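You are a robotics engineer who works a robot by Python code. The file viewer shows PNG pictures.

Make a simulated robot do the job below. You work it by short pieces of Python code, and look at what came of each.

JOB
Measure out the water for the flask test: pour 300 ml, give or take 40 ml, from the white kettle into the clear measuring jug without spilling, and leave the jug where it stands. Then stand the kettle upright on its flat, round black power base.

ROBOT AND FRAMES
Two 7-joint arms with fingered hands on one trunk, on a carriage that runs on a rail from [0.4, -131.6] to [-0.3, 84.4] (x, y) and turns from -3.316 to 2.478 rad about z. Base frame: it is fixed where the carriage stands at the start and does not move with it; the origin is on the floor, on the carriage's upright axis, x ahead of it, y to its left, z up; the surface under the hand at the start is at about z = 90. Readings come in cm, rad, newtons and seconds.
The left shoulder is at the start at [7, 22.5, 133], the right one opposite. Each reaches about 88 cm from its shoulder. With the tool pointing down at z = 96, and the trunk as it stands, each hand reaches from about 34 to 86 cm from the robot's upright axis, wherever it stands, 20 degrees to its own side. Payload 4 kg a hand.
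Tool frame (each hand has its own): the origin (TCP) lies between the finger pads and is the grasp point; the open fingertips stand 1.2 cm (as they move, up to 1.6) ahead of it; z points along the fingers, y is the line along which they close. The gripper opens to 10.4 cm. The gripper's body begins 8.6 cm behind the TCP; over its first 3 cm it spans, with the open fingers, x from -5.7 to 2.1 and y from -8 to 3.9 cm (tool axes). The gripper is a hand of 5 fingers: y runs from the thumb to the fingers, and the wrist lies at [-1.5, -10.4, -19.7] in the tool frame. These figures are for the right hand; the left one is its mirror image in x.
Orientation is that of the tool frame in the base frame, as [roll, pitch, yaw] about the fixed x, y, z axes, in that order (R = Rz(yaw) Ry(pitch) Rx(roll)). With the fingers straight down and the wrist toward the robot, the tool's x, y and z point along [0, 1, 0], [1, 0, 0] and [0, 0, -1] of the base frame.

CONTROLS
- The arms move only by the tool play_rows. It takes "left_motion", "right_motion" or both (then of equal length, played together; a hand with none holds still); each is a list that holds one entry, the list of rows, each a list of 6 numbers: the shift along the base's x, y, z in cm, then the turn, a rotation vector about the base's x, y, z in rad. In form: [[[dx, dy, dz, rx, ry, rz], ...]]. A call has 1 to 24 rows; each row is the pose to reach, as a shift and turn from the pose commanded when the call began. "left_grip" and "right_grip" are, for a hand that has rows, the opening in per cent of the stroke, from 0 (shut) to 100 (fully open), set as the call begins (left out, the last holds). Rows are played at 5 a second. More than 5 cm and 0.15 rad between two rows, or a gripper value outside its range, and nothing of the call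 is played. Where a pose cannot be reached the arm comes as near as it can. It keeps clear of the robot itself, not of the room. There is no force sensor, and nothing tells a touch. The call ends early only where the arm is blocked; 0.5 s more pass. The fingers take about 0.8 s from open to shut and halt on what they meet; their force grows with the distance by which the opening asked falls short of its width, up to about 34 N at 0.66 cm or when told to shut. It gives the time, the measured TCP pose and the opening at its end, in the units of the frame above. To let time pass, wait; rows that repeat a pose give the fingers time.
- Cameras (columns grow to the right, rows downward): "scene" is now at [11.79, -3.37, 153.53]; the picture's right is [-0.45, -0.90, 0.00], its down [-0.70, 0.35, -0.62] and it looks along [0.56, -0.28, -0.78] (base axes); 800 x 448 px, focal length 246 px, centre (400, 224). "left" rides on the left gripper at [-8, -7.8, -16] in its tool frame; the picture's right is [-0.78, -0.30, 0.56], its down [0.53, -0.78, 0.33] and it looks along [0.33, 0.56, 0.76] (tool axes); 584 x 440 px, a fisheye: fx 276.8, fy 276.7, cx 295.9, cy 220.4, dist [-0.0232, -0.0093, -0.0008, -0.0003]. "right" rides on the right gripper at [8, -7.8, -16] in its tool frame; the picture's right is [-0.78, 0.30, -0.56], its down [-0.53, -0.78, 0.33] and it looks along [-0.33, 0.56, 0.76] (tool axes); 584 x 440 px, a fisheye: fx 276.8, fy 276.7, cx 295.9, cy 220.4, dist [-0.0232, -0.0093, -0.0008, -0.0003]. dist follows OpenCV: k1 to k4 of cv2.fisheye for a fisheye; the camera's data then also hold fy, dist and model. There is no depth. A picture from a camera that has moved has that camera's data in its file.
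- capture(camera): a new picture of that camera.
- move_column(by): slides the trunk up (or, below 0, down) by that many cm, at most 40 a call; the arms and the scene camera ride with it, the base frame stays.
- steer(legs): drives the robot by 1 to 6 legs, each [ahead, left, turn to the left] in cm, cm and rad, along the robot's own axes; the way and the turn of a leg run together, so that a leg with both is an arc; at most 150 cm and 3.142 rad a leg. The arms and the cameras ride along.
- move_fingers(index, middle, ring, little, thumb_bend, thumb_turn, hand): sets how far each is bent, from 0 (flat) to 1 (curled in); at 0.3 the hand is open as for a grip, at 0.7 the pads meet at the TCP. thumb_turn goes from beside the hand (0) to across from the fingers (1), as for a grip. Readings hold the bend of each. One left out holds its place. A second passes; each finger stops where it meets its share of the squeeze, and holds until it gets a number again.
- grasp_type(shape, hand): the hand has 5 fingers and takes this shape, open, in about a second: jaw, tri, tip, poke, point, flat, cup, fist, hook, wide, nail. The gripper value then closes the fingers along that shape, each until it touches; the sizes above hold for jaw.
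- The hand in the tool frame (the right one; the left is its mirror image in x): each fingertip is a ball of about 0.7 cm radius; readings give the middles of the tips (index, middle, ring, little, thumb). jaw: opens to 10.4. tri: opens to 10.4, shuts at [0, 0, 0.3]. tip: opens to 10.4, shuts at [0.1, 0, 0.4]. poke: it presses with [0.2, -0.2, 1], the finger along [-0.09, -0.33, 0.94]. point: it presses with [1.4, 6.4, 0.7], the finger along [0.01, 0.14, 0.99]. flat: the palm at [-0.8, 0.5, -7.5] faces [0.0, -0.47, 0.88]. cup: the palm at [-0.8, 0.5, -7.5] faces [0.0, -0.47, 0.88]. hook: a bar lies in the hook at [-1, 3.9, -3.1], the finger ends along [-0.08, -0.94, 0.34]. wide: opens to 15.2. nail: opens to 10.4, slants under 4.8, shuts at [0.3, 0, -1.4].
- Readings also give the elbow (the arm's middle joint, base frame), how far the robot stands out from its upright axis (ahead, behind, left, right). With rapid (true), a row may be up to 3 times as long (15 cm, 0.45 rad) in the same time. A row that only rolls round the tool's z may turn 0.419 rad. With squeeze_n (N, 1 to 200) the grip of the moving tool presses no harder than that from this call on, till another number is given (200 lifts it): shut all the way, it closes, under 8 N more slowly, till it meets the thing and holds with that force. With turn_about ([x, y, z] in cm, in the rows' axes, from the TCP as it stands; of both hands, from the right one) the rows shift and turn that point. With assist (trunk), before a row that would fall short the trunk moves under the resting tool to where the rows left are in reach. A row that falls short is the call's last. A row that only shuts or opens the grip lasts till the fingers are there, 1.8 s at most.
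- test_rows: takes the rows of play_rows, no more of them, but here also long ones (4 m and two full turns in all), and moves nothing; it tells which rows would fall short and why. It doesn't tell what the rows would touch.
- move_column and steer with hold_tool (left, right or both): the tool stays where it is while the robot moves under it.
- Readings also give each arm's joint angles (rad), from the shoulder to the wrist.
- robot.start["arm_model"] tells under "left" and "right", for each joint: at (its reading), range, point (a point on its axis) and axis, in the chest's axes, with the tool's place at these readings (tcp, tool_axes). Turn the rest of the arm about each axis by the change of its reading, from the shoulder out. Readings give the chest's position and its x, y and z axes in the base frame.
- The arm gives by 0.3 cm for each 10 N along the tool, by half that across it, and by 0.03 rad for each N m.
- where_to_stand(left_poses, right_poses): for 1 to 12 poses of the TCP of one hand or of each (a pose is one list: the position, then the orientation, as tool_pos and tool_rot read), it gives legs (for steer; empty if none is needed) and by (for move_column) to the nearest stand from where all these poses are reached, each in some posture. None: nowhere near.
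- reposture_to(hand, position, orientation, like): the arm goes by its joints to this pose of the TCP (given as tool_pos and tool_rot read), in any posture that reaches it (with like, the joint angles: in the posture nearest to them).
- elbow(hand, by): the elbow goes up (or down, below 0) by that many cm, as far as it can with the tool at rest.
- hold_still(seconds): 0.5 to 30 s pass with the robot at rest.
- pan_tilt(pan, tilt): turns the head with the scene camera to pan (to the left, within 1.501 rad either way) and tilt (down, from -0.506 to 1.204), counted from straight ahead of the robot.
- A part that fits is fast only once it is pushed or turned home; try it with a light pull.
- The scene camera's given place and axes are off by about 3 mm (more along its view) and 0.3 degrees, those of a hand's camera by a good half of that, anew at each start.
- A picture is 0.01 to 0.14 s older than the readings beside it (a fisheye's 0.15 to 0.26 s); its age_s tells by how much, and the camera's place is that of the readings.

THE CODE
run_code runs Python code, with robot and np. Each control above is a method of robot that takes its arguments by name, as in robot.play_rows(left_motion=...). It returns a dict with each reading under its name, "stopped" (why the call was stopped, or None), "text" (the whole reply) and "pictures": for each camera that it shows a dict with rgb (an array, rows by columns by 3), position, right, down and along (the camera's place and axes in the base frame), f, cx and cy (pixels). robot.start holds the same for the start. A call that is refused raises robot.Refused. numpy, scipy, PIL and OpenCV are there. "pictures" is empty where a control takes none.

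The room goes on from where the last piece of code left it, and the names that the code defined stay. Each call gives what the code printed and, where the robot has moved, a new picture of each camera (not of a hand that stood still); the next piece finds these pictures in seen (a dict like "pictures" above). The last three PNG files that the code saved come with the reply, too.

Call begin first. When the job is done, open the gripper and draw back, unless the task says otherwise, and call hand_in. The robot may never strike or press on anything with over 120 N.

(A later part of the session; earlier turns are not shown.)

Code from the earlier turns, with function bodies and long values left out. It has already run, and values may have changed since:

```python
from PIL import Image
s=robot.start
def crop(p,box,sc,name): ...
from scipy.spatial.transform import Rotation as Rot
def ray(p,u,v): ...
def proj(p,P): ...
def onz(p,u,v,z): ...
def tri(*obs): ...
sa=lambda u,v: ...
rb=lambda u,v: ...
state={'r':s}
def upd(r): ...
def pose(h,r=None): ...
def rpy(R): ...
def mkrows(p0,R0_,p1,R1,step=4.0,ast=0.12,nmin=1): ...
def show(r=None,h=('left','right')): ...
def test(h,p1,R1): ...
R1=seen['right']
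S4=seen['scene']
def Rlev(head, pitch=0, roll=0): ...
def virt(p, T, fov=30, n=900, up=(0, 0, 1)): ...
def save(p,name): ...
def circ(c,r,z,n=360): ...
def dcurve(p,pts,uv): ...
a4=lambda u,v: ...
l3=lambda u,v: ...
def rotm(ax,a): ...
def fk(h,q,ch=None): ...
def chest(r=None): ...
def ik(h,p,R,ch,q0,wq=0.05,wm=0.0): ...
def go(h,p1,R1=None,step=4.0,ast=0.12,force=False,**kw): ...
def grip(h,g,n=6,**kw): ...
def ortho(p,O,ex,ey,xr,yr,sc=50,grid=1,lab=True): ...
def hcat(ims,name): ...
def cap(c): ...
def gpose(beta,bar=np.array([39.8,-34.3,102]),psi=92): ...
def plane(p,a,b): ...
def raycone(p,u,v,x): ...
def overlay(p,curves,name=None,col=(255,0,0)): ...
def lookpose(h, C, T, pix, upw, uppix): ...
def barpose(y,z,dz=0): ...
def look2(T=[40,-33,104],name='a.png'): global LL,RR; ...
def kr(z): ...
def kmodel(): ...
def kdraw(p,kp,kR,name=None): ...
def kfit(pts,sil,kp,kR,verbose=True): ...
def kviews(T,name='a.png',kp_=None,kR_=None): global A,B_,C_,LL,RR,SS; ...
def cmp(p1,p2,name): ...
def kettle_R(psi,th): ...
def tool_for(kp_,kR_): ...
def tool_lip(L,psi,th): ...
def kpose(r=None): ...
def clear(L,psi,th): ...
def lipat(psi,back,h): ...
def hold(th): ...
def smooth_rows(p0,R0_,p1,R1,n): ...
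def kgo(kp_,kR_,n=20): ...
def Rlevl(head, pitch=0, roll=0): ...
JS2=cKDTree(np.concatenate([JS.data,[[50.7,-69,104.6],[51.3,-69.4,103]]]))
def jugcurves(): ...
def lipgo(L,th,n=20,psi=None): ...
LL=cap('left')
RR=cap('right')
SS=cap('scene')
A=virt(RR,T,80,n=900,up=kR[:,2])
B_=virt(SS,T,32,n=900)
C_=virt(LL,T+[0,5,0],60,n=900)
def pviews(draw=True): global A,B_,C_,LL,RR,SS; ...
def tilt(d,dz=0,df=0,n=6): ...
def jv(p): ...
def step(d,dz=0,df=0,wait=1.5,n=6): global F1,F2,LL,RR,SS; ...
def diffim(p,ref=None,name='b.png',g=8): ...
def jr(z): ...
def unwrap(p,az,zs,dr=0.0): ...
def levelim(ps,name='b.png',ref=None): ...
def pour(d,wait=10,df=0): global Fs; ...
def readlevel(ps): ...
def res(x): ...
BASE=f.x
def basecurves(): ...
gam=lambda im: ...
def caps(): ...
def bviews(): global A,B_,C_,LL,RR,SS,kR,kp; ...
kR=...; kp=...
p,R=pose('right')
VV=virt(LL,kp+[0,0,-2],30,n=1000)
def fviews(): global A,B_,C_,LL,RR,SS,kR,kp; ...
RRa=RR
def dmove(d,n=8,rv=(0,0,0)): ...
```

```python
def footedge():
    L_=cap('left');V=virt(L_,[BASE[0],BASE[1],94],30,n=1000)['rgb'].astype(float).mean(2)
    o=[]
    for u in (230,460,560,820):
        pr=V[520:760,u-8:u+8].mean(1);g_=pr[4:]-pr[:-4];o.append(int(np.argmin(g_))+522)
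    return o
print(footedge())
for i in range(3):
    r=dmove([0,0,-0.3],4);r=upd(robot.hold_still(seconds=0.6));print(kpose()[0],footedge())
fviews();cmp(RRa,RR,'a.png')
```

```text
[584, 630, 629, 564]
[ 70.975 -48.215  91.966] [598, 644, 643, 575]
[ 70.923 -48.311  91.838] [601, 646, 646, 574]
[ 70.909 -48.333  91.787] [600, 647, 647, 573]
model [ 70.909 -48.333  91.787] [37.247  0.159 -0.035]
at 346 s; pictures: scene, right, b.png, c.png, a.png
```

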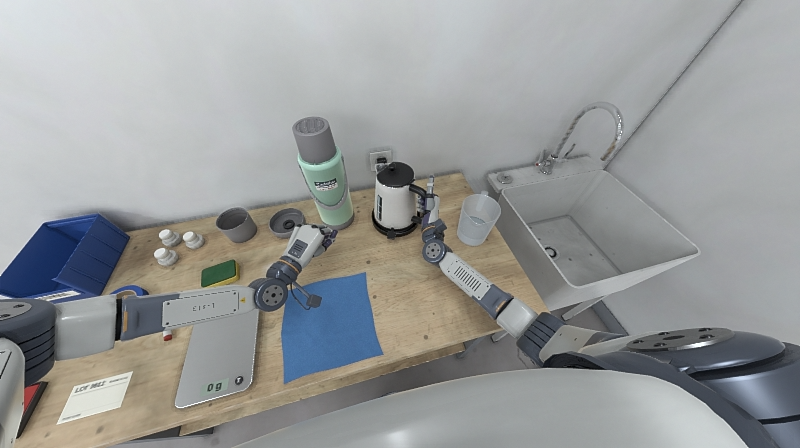

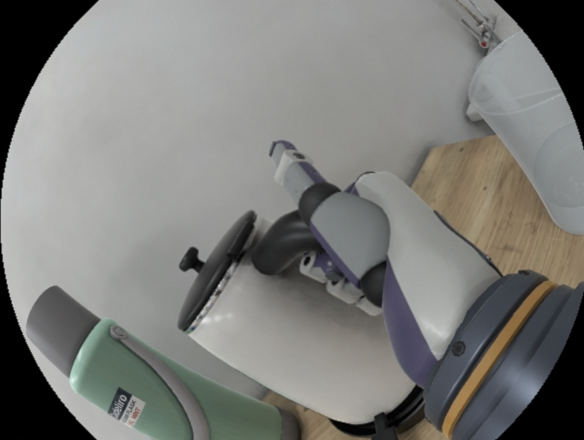

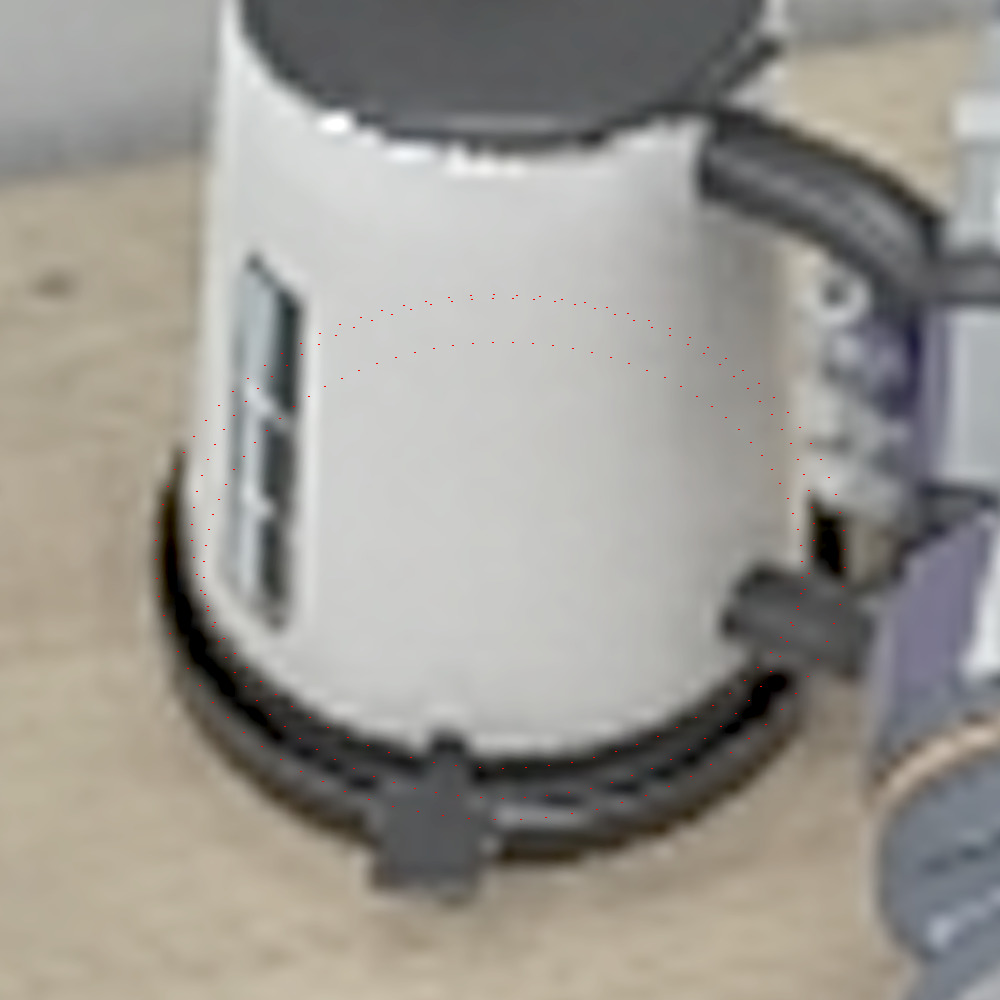

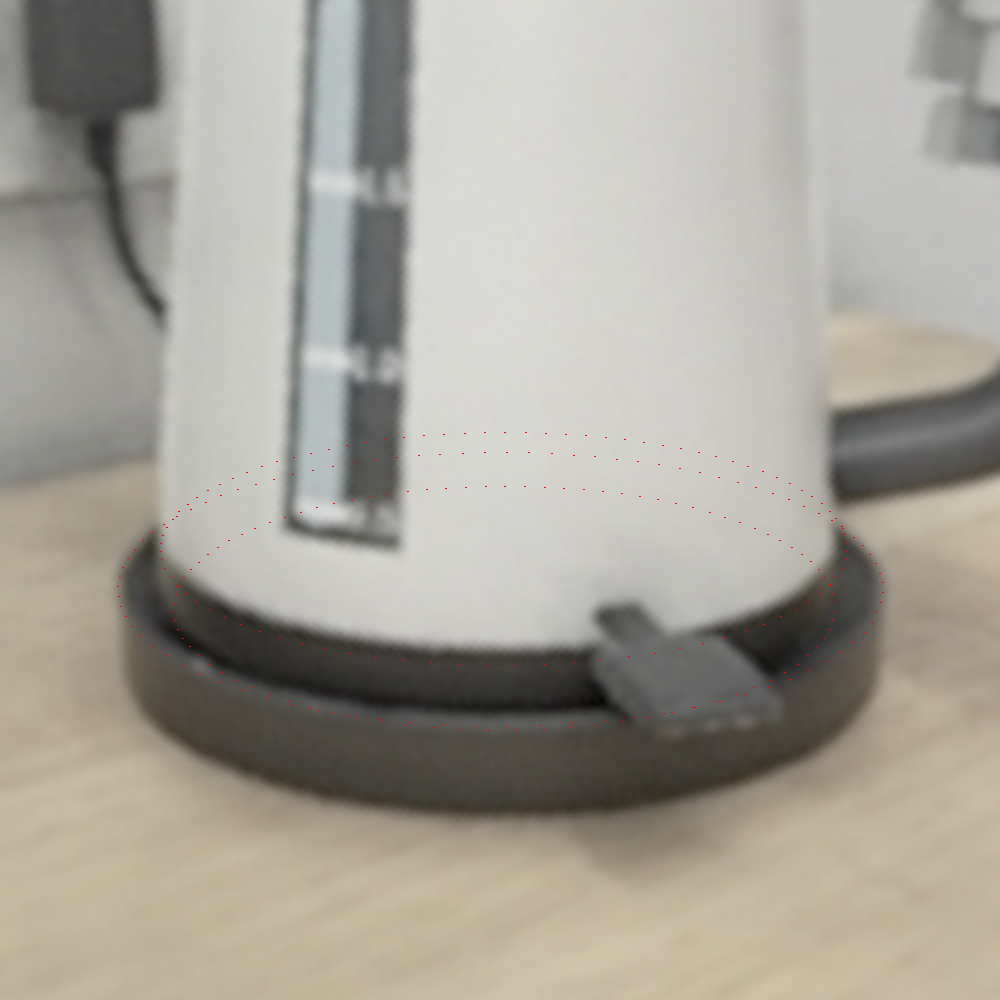

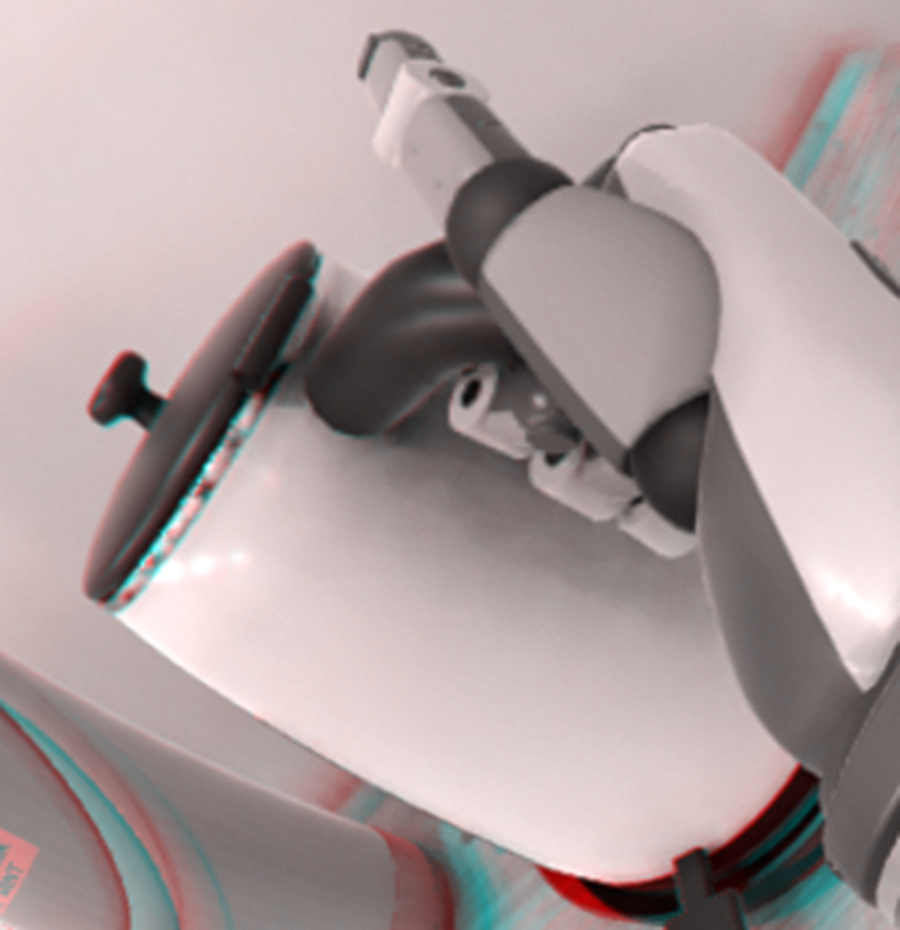

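```python
r=dmove([0,0,0.25],4)
for g in (15,30,50):
    r=grip('right',g,n=4);print(g,r['right_fingertips'])
r=upd(robot.hold_still(seconds=0.6));print(footedge());show(h='right')
p,R=pose('right')
LL=cap('left');save(virt(LL,[68,-50,102],45,n=1000),'a.png')
print('kettle axis in tool',R.T@(np.array([BASE[0],BASE[1],p[2]])-p))
```

```text
15 [[0.75, 0.4, -4.68], [-0.97, 0.28, -4.51], [-2.68, 0.09, -4.99], [-4.45, -0.33, -5.63], [4.89, 4.84, -4.26]]
30 [[0.71, 0.75, -4.12], [-1.01, 0.82, -3.73], [-2.68, 0.39, -4.26], [-4.55, 0.2, -5.36], [5.08, 4.72, -4.07]]
50 [[0.81, 1.25, -3.25], [-0.92, 1.3, -2.79], [-2.65, 0.88, -3.35], [-4.46, 0.49, -4.49], [4.95, 4.83, -4.26]]
[598, 641, 640, 563]
right [66.64, -52.23, 107.33] [0.684, -1.446, 3.025] w 1.98 q [0.218, 0.342, -0.529, 1.344, 1.428, 0.572, 0.562] elb [15.79, -65.8, 110.69]
t 352.2 base [0.29, -32.6, -0.004] chest [0.13, -32.62, 142.02]
kettle axis in tool [-0.479 -1.018  5.758]
at 352 s; pictures: scene, right, a.png
```

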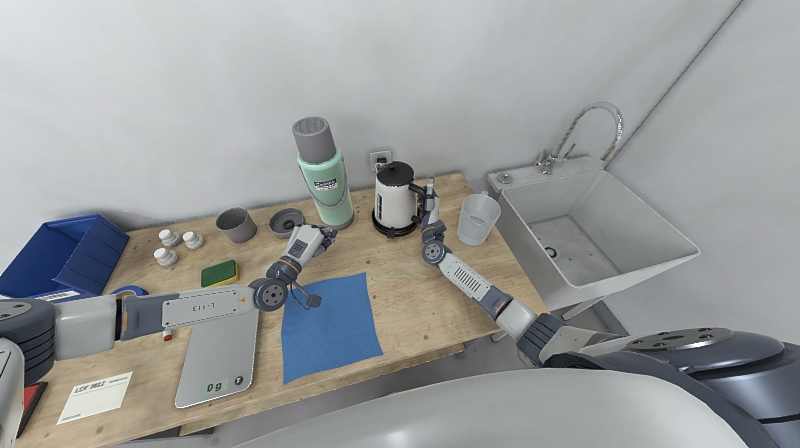

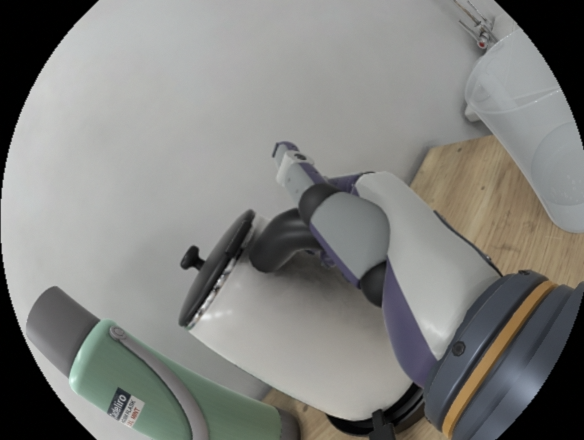

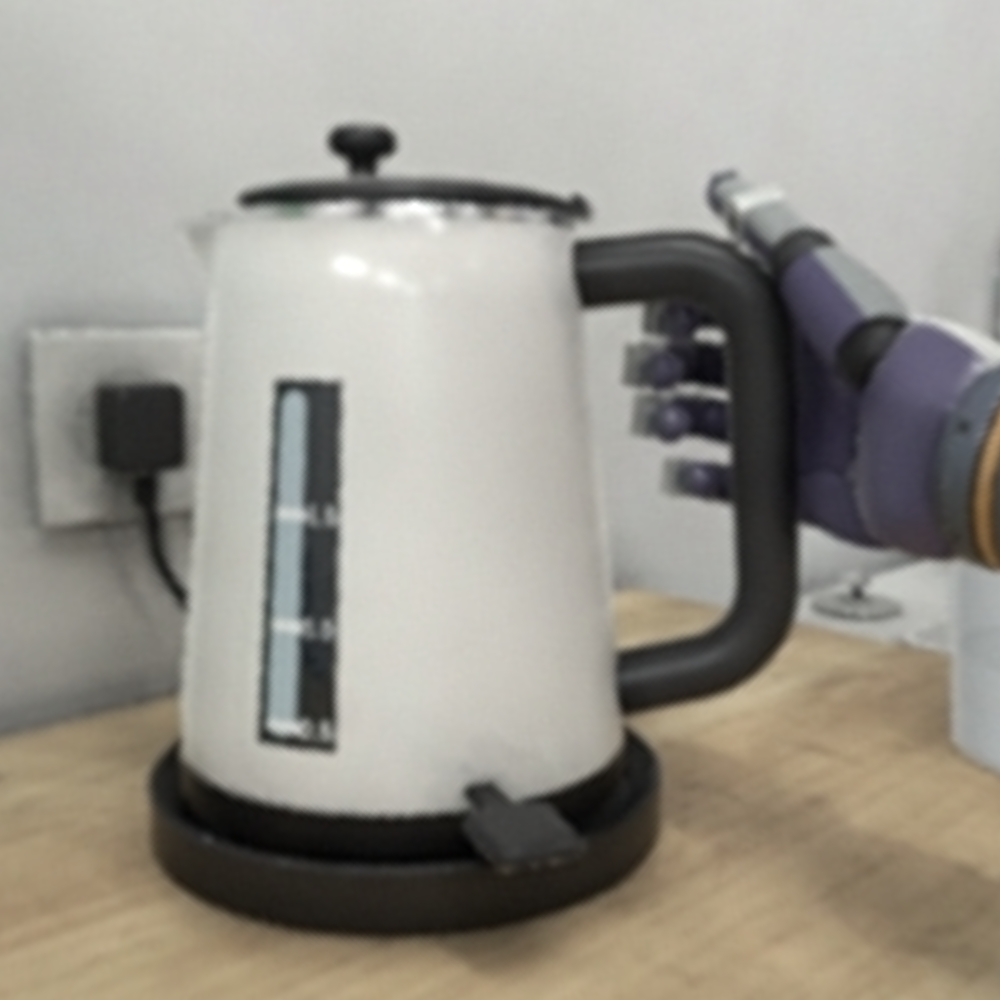

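```python
p,R=pose('right')
yh=R[:,1].copy();yh[2]=0;yh/=np.linalg.norm(yh);zh=R[:,2].copy();zh[2]=0;zh/=np.linalg.norm(zh)
r=dmove(0.6*yh-0.9*zh+[0,0,-1.0],8);r=upd(robot.hold_still(seconds=0.6));print(footedge());show(h='right')
LL=cap('left');save(virt(LL,[68,-50,102],45,n=1000),'a.png')
save(virt(caps(),[65,-58,102],30,n=900),'b.png')
```

```text
[597, 642, 641, 565]
right [66.32, -53.12, 106.27] [0.673, -1.444, 3.037] w 1.98 q [0.216, 0.365, -0.546, 1.321, 1.391, 0.593, 0.632] elb [15.84, -66.33, 111.1]
t 354.7 base [0.29, -32.6, -0.002] chest [0.19, -32.63, 142.01]
at 355 s; pictures: scene, right, a.png, b.png
```

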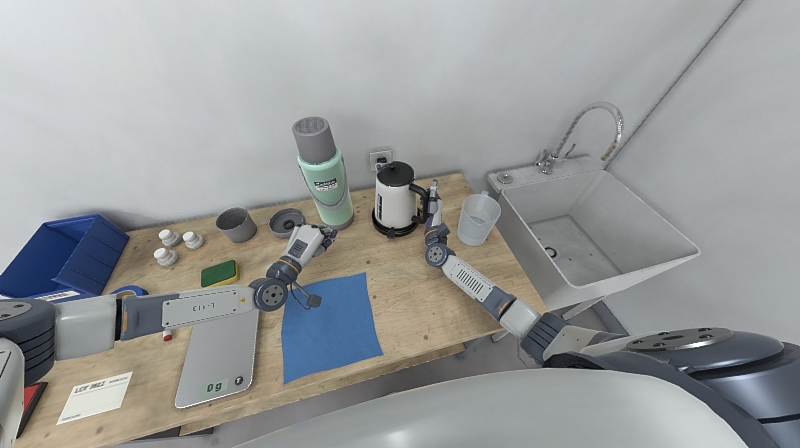

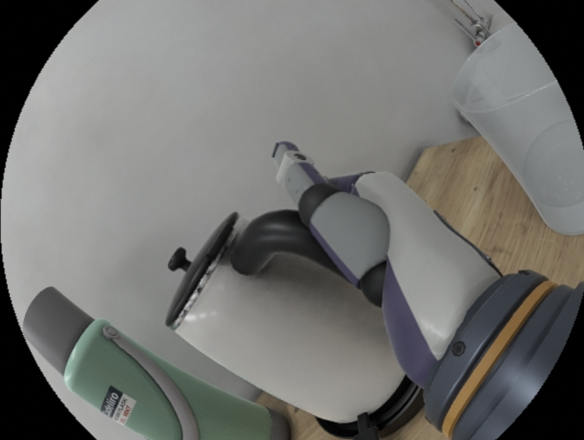

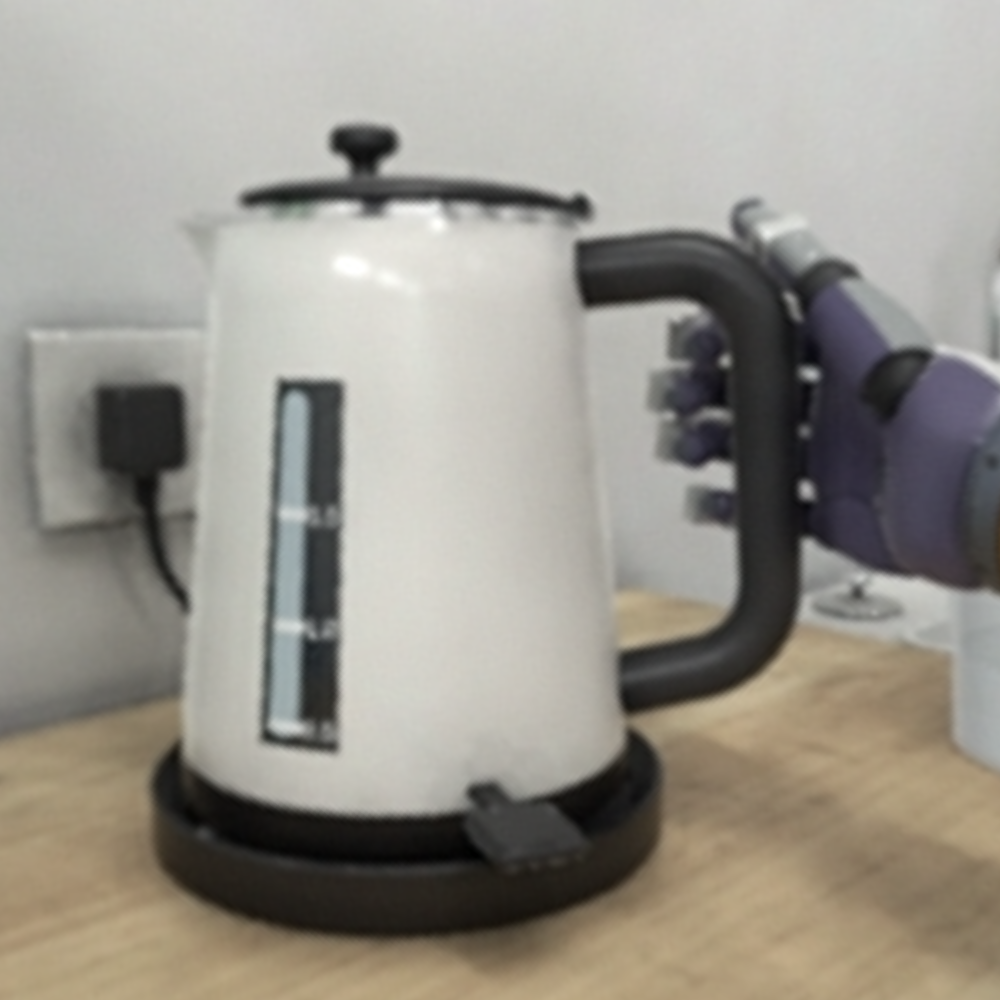

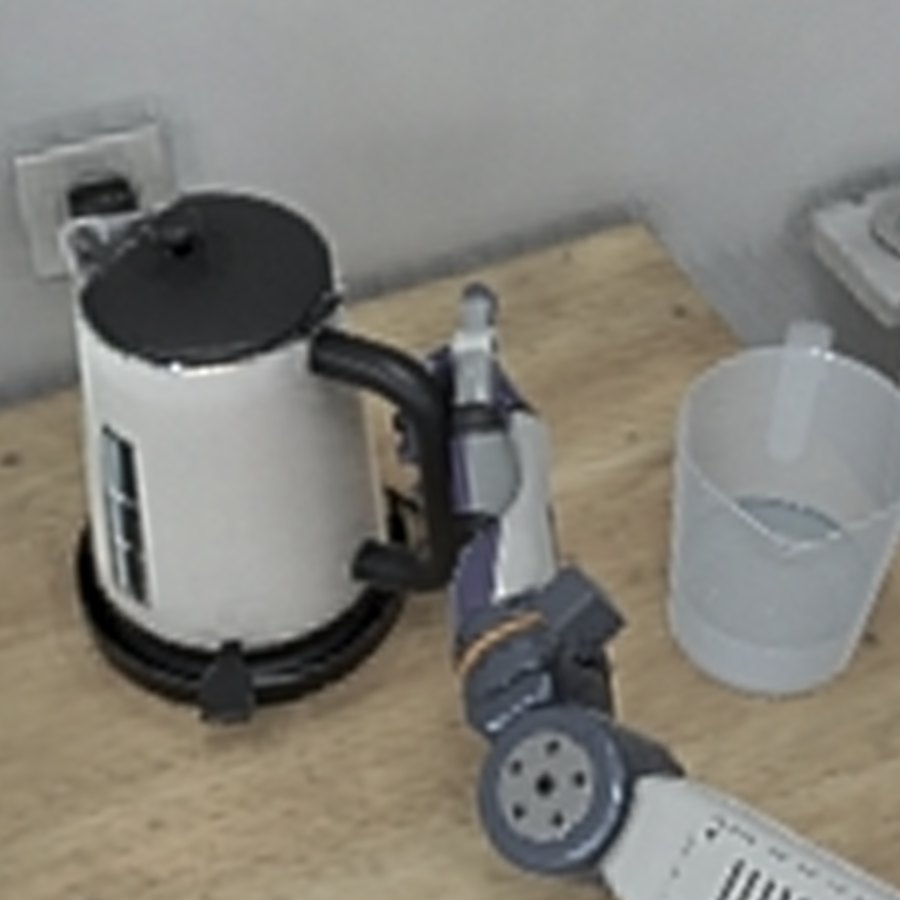

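```python
for g in (75,100): r=grip('right',g,n=4)
r=dmove(0.9*yh-0.7*zh,6);r=upd(robot.hold_still(seconds=0.6));print(footedge(),r['right_fingertips']);show(h='right')
p,R=pose('right')
HB=np.array([[x,y,z] for x in(-5.9,-2,1.5) for y,z in ((7.4,-4),(4.8,-8),(1.5,-11),(-1,-13),(-3,-17),(-6,-22))])@R.T+p
print('hand to jug',JS2.query(HB)[0].min())
print('top bar in tool',[R.T@(np.array([BASE[0],BASE[1],91.9])+kettle_R(37,0)@np.array(x)-p) for x in ([-12.7,0,15],[-9,0,18])])
LL=cap('left');save(virt(LL,[68,-50,102],45,n=1000),'a.png')
save(virt(caps(),[65,-58,102],30,n=900),'b.png')
print(test('right',p+[0,0,16],R))
```

```text
[597, 642, 641, 564] [[0.85, 3.28, -1.69], [-1.07, 3.63, -1.11], [-2.81, 3.11, -1.49], [-4.53, 2.1, -3.09], [4.92, 4.92, -4.21]]
right [66.26, -54.25, 106.03] [0.682, -1.444, 3.028] w 3.96 q [0.218, 0.384, -0.546, 1.309, 1.382, 0.592, 0.665] elb [15.68, -66.92, 111.32]
t 360.0 base [0.29, -32.6, -0.004] chest [0.16, -32.64, 142.01]
hand to jug 5.452418196999156
top bar in tool [array([ 1.521, -1.414, -5.355]), array([ 4.157, -1.475, -1.388])]
every row is in reach
right fingertips at the last pose, as now bent (base frame): [[66.5, -58.0, 122.9], [67.4, -58.0, 121.2], [66.9, -57.8, 119.4], [65.4, -57.8, 117.3], [64.8, -60.7, 126.9]]
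at 360 s; pictures: scene, right, a.png, b.png
```

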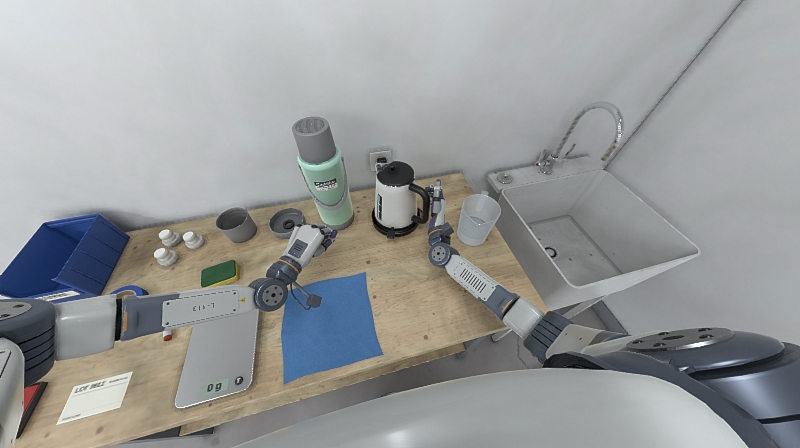

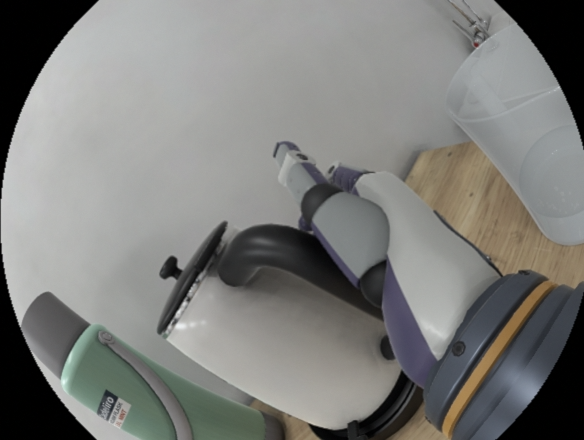

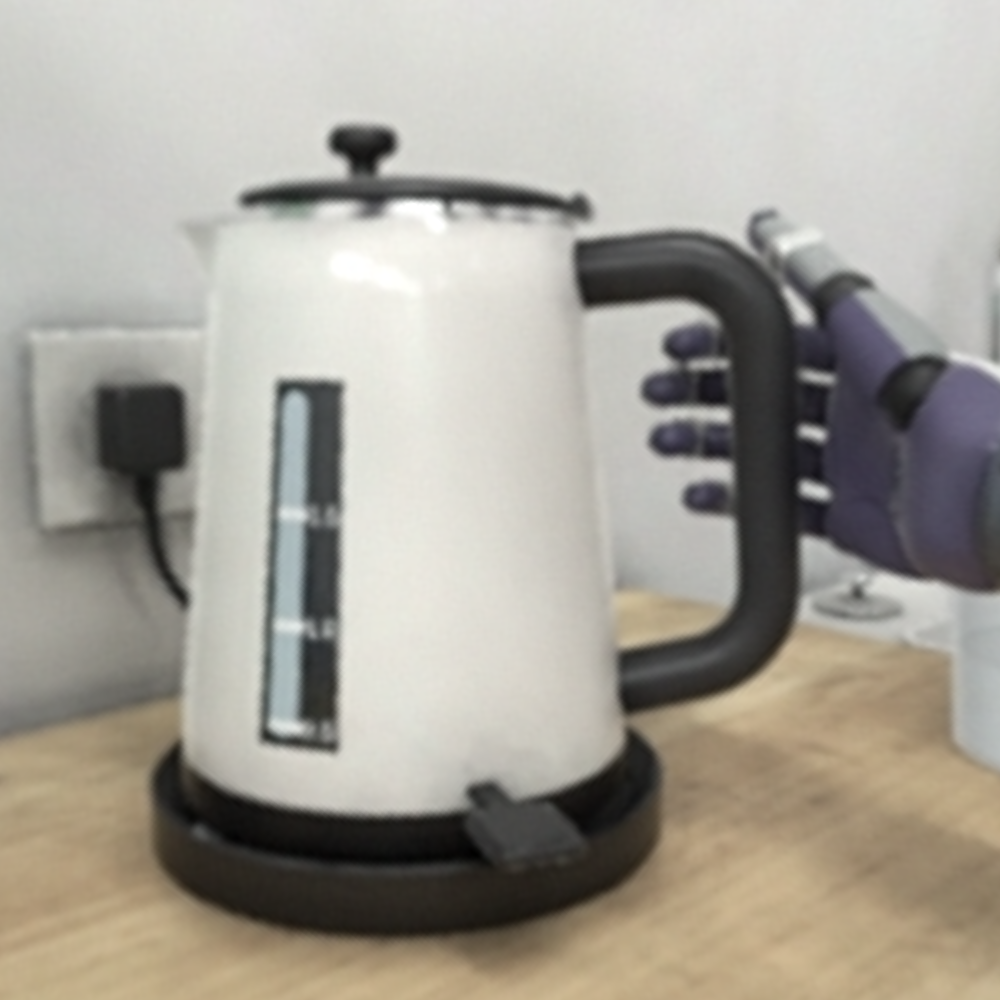

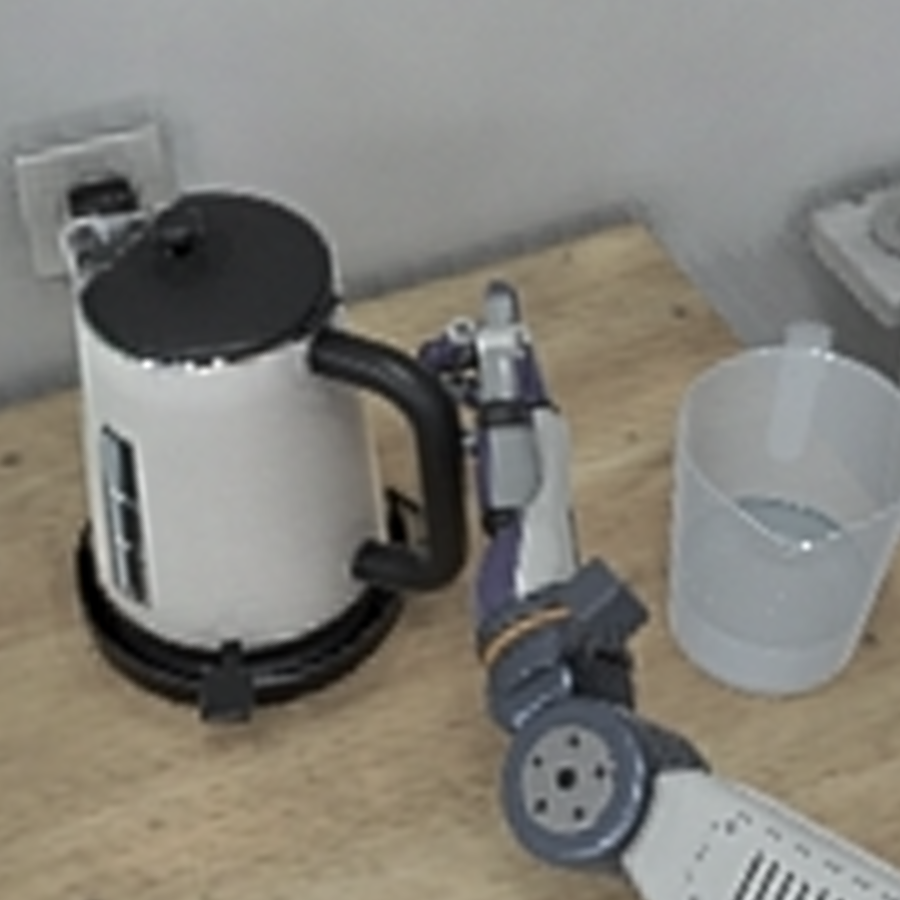

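```python
r=dmove(0.4*yh+[0,0,17],20);print(footedge());show(h='right')
p,R=pose('right')
print(test('right',p+[-10,-6,3],R))
r=go('right',p+[-10,-6,3],step=2);show(h='right')
upd(robot.hold_still(seconds=0.6));fviews()
save(virt(LL,[68,-50,102],45,n=1000),'a.png')
```

```text
[598, 642, 640, 564]
right [66.45, -54.64, 123.02] [0.682, -1.444, 3.028] w 3.96 q [0.25, 0.497, -0.429, 1.805, 2.264, 0.576, -0.236] elb [16.4, -70.77, 113.11]
t 364.3 base [0.29, -32.59, -0.004] chest [0.17, -32.64, 142.05]
every row is in reach
right fingertips at the last pose, as now bent (base frame): [[56.7, -64.4, 126.9], [57.6, -64.3, 125.2], [57.1, -64.2, 123.4], [55.6, -64.2, 121.3], [55.0, -67.0, 130.9]]
right [56.4, -60.58, 126.1] [0.682, -1.444, 3.028] w 3.96 q [-0.08, 0.759, -0.239, 2.152, 2.351, 0.634, -0.169] elb [6.87, -78.45, 117.06]
t 366.3 base [0.29, -32.59, -0.002] chest [0.18, -32.63, 142.05]
model [ 60.73  -56.694 110.512] [36.914 -0.206 -0.152]
at 367 s; pictures: scene, right, b.png, c.png, a.png
```

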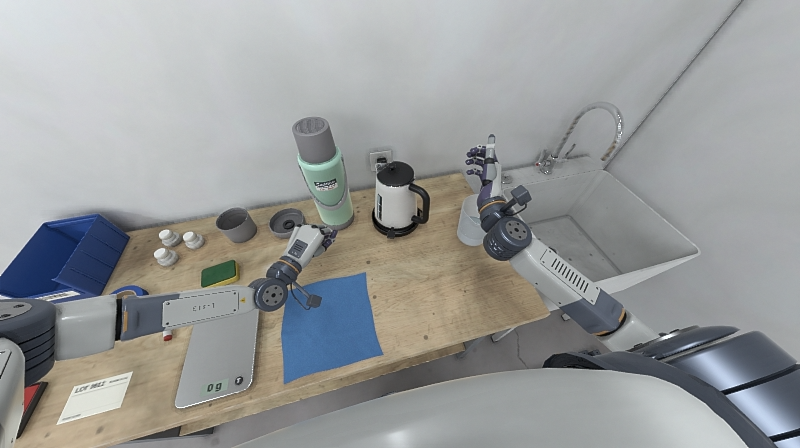

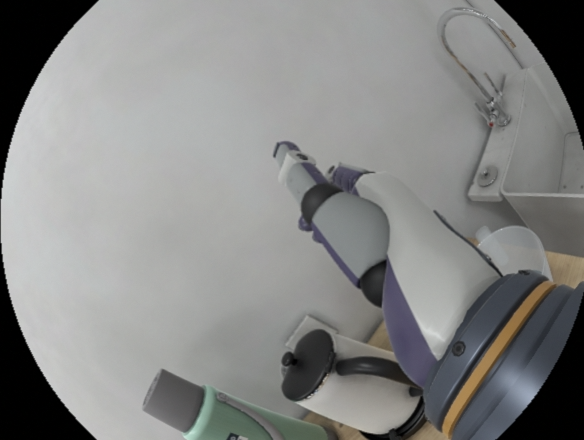

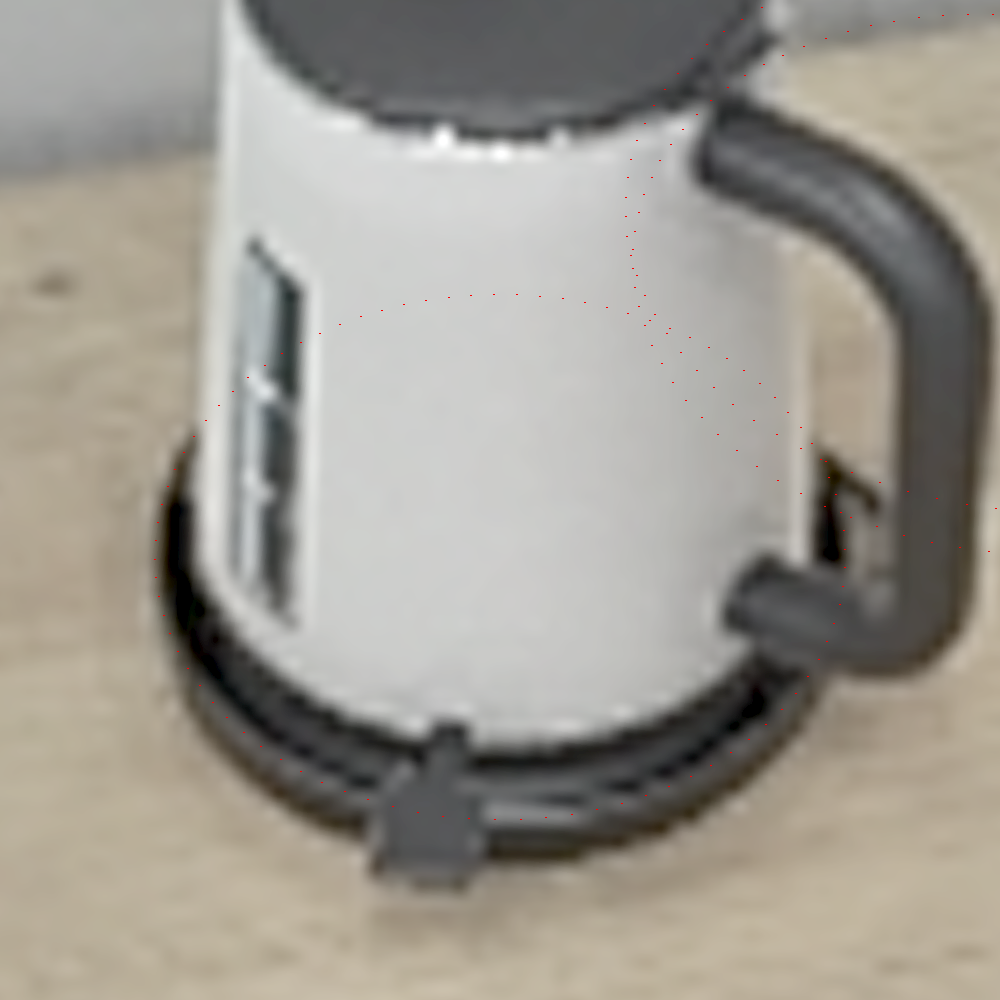

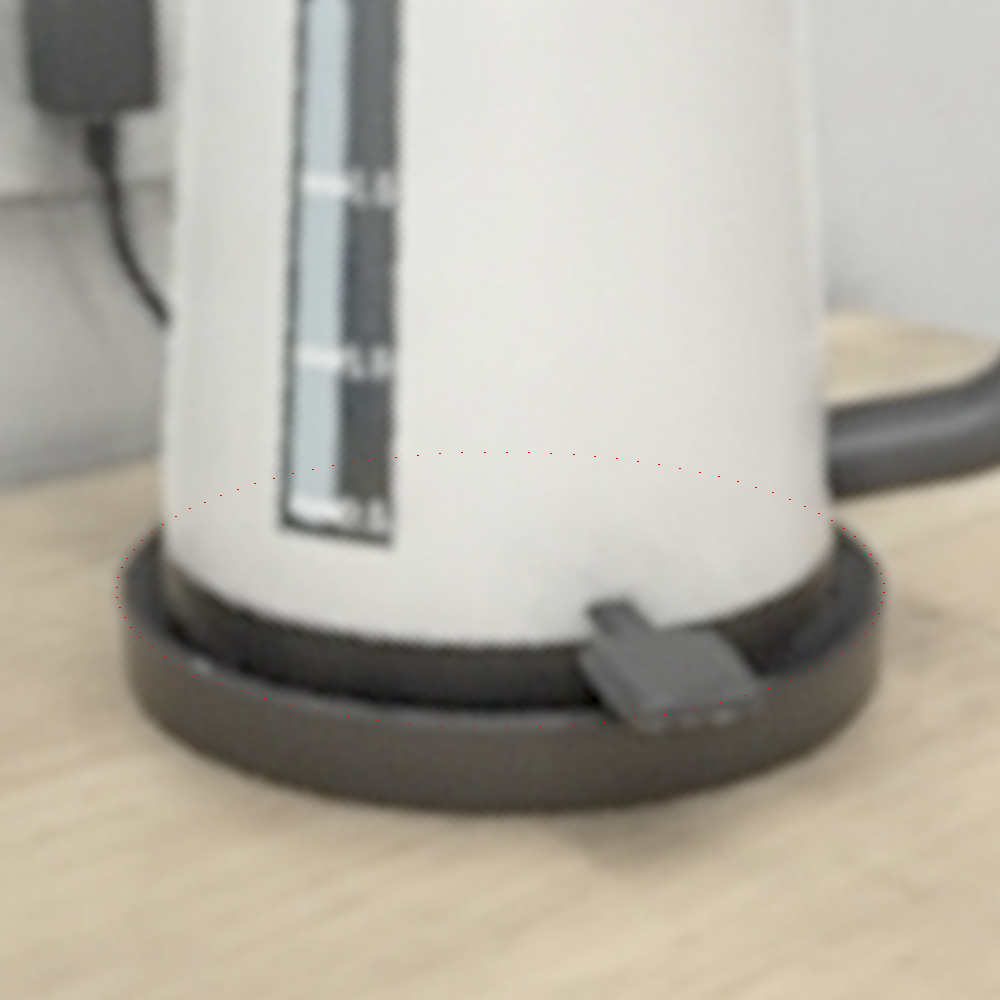

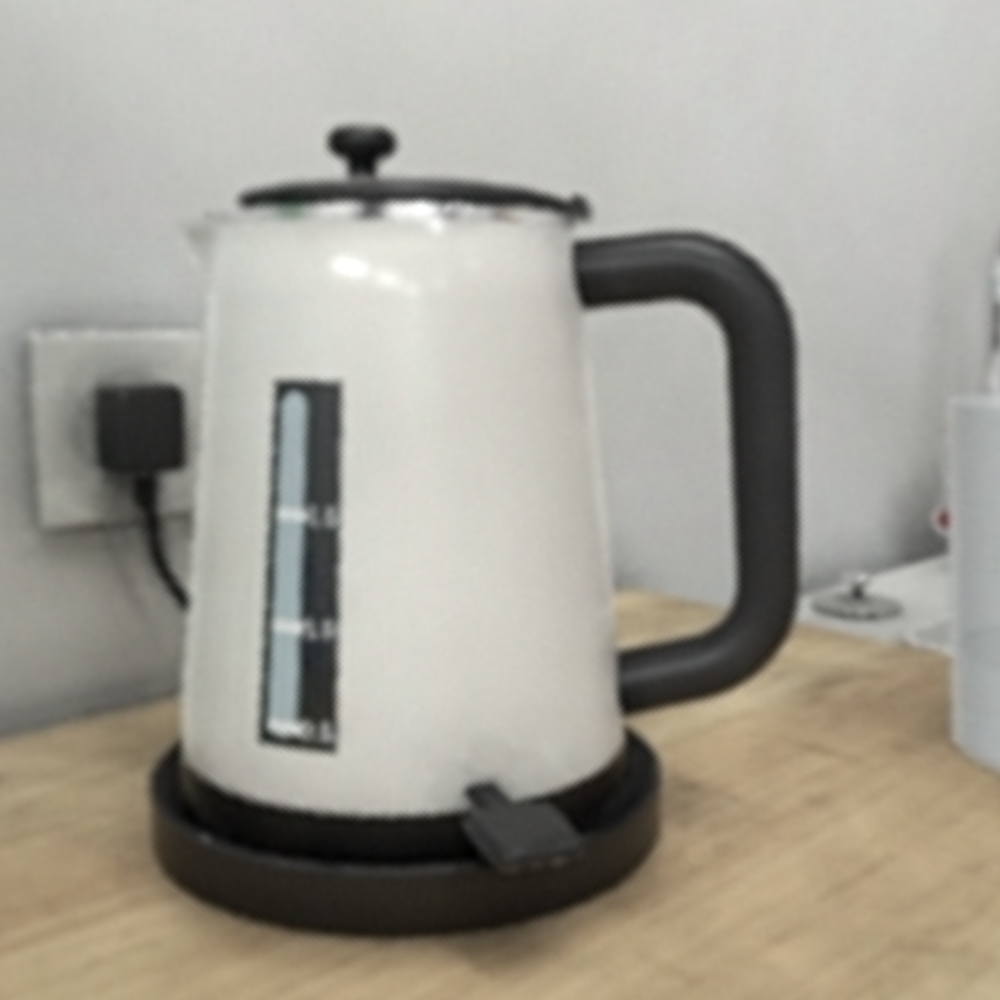

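```python
VA=virt(LL,[68,-50,102],45,n=1000)
kfit([(VA,'knob',362,133),(VA,'hinge',578,207),(VA,'spout',184,227),(B_,'paddle',432,825)],
 [(VA,209,290),(VA,195,500),(VA,182,720),(VA,583,330),(VA,604,520),(VA,616,630),(B_,222,30),(B_,203,250),(B_,188,480),(B_,790,250),(B_,806,420)],np.array([BASE[0],BASE[1],91.8]),kettle_R(36,0))
p,R=pose('left')
r=go('left',p+[-6,8,8],step=2.5)
Rdown=pose('left',s)[1]
print(test('left',[46,-8,132],Rdown))
p,R=pose('right');print(test('right',[42,-84,130],pose('right',s)[1]))
```

```text
pos [ 71.258 -48.296  91.712] heading,tilt fwd,roll [36.52   0.551  2.034] max res 0.3 lowest 91.44
every row is in reach
left fingertips at the last pose, as now bent (base frame): [[45.4, -8.5, 137.8], [45.1, -7.0, 137.7], [44.8, -5.5, 138.2], [44.9, -4.3, 138.7], [47.7, -9.9, 133.9]]
every row is in reach
right fingertips at the last pose, as now bent (base frame): [[45.4, -83.3, 131.6], [45.7, -85.1, 131.0], [45.2, -86.9, 131.5], [44.2, -88.7, 133.0], [47.0, -79.2, 134.1]]
at 369 s; pictures: scene, left
```

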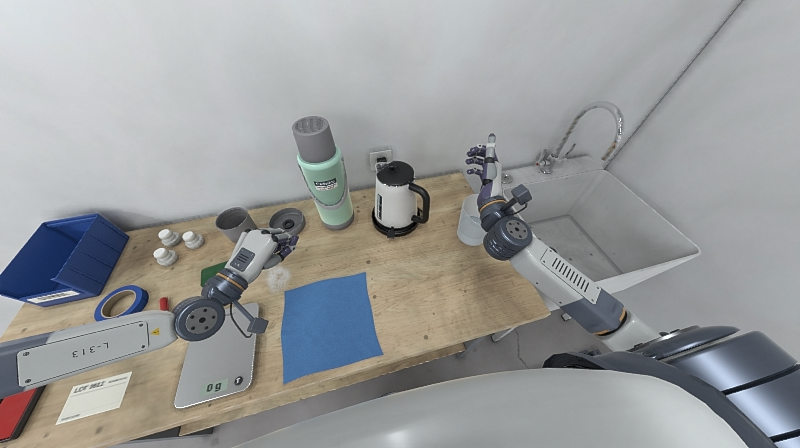

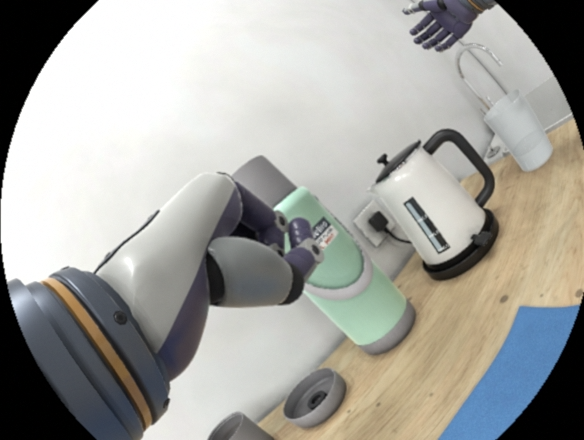

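```python
qr=np.array(state['r']['right_joint angles'])
C=np.array([42,-69,128.]);ang=-130
PR,RRt=lookpose('right',C,[71,-48,101],(190,190),[0,0,1],(np.cos(np.radians(ang)),np.sin(np.radians(ang))))
HBt=np.array([[x,y,z] for x in(-5.9,5.7) for y in(-5.2,7.4) for z in(-12.9,-0.3)])@RRt.T+PR
print(PR,HBt[:,2].min(),np.hypot(HBt[:,0]-71,HBt[:,1]+48).min(),test('right',PR,RRt))
if HBt[:,2].min()>109:
    r=go('right',PR,RRt,step=2,ast=0.08);upd(robot.hold_still(seconds=0.6))
    RF=cap('right');VF=virt(RF,[71,-48.3,101],42,n=1000)
    k0=np.array([BASE[0],BASE[1],91.8]);overlay(VF,basecurves()[:1]+[c@kettle_R(36.5,0).T+k0 for c in kmodel()],'a.png')
```

```text
[ 49.733 -64.744 110.677] 105.59226387471276 20.789583660694703 right hand would fall short: row 3 (row 3: joint 3, 5 at its end (1 is at the shoulder); short by 0.8 cm and 0.052 rad; another posture of the arm reaches the last pose; with assist the robot looks for a place from which the rows are in reach)
right fingertips at the last pose, as now bent (base frame): [[52.7, -66.9, 111.9], [52.5, -67.6, 110.2], [51.3, -68.8, 109.2], [49.5, -70.5, 109.0], [55.1, -66.9, 116.4]]
at 369 s; pictures: scene
```

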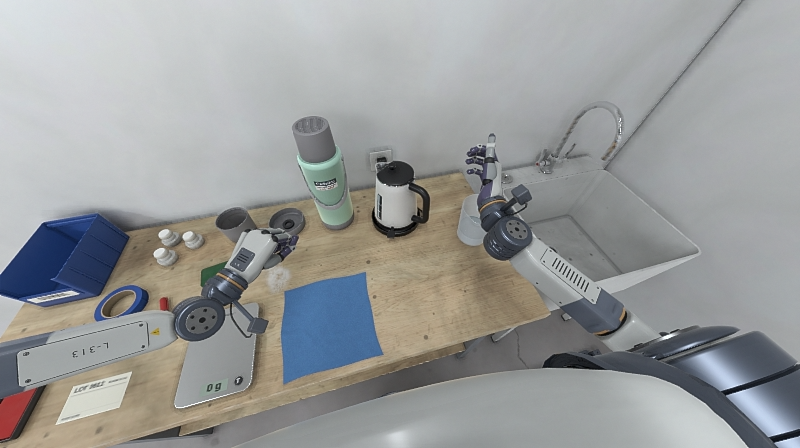

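```python
for ang in (-60,-80,-100,-120):
    C=np.array([43,-68,135.])
    PR,RRt=lookpose('right',C,[71,-48,101],(170,160),[0,0,1],(np.cos(np.radians(ang)),np.sin(np.radians(ang))))
    HBt=np.array([[x,y,z] for x in(-5.9,5.7) for y in(-5.2,7.4) for z in(-12.9,-0.3)])@RRt.T+PR
    t=test('right',PR,RRt);print(ang,PR,HBt[:,2].min().round(1),t[:60])
    if HBt[:,2].min()>111 and t.startswith('every'):
        r=go('right',PR,RRt,step=2,ast=0.08);upd(robot.hold_still(seconds=0.6))
        RF=cap('right');VF=virt(RF,[71,-48.3,101],36,n=1000)
        k0=np.array([BASE[0],BASE[1],91.8]);gam(overlay(VF,basecurves()[:1]+[c@kettle_R(36.5,0).T+k0 for c in kmodel()])).save('a.png');break
```

```text
-60 [ 56.802 -70.928 121.623] 120.3 right hand would fall short: row 3, 4 (row 3: joint 3, 5 at 
-80 [ 53.767 -70.987 119.089] 117.5 right hand would fall short: row 3, 4 (row 3: joint 5 at its
-100 [ 50.61  -69.782 117.198] 115.1 every row is in reach
right fingertips at the last pose, as
at 374 s; pictures: scene, right, a.png
```

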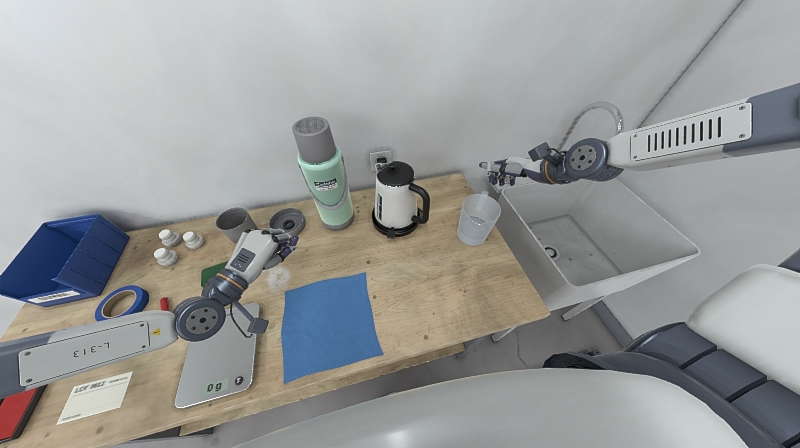

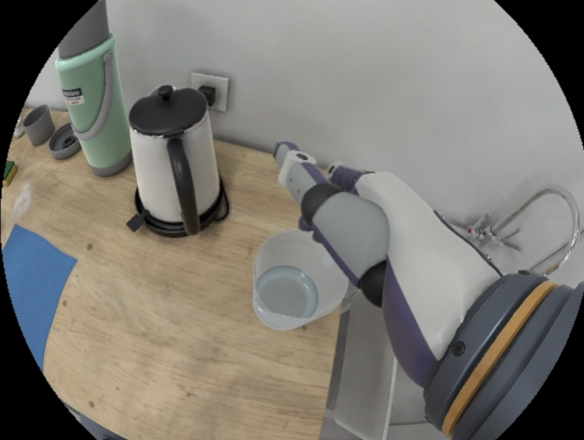

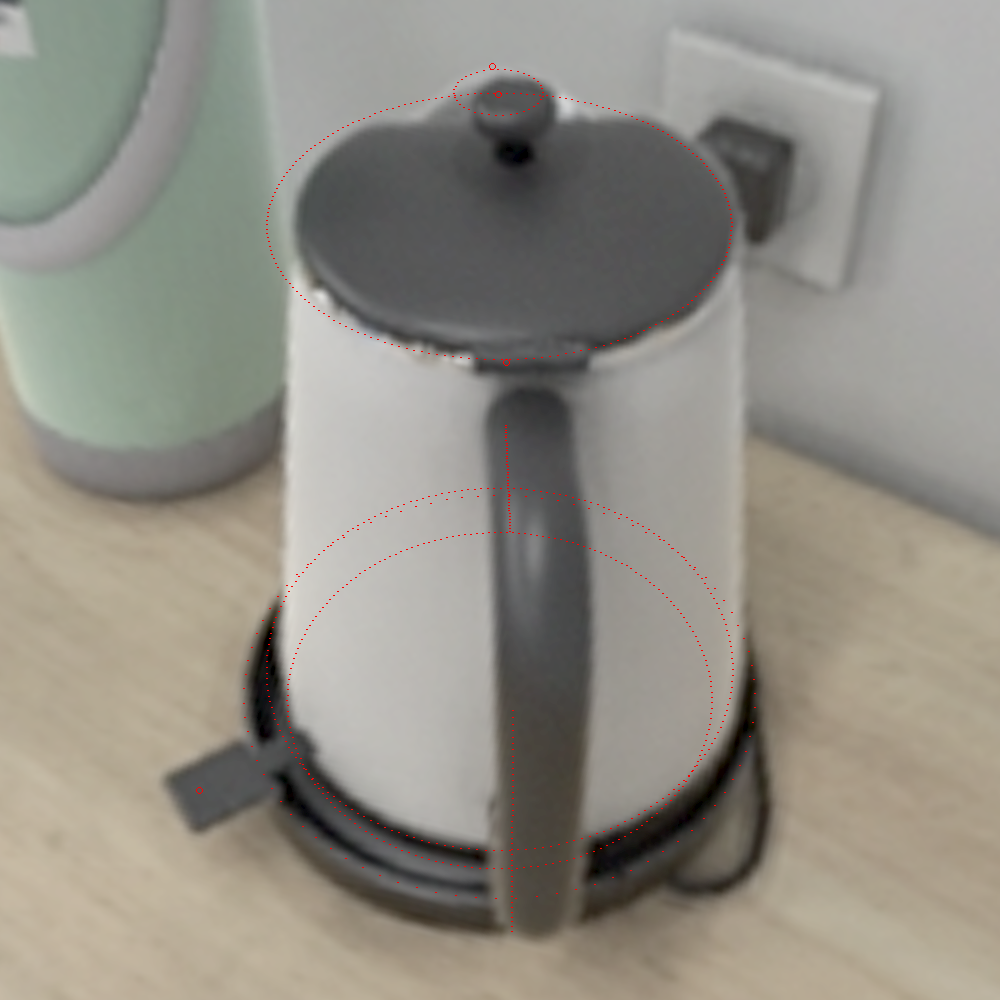

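```python
hcat([ortho(p_,[0,0,90],[0,-1,0],[1,0,0],(56,86),(38,74),sc=24,grid=0) for p_ in (R1,RF)],'a.png')
save(virt(RF,[56.8,-72.8,97],40,n=900),'b.png')
Rd=pose('right',s)[1]
for tgt in ([42,-80,130],[40,-76,132]):
    t=test('right',tgt,Rd);print(t[:80])
    if t.startswith('every'): r=go('right',tgt,Rd,step=2.5,ast=0.09);break
r=go('left',[46,-8,132],Rdown,step=3)
upd(robot.grasp_type(shape='jaw',hand='left'));upd(robot.grasp_type(shape='jaw',hand='right'));show()
upd(robot.pan_tilt(pan=0.0,tilt=0.95));upd(robot.hold_still(seconds=2))
SF=cap('scene');hcat([Image.fromarray(S4['rgb']),Image.fromarray(SF['rgb'])],'c.png')
```

```text
every row is in reach
right fingertips at the last pose, as now bent (base frame
left [46.15, -8.04, 131.99] [-3.136, 0.003, 1.57] w 10.3 q [2.311, 1.185, -2.033, 2.307, 1.342, -1.271, 1.152] elb [18.29, 20.69, 150.82]
right [41.87, -79.89, 129.97] [-3.139, 0.0, 1.564] w 9.65 q [0.195, 2.398, -0.599, 2.094, 2.262, -0.347, -0.038] elb [4.04, -79.1, 166.06]
t 380.8 base [0.29, -32.6, -0.004] chest [0.15, -32.7, 141.95]
at 384 s; pictures: scene, right, left, a.png, b.png, c.png
```

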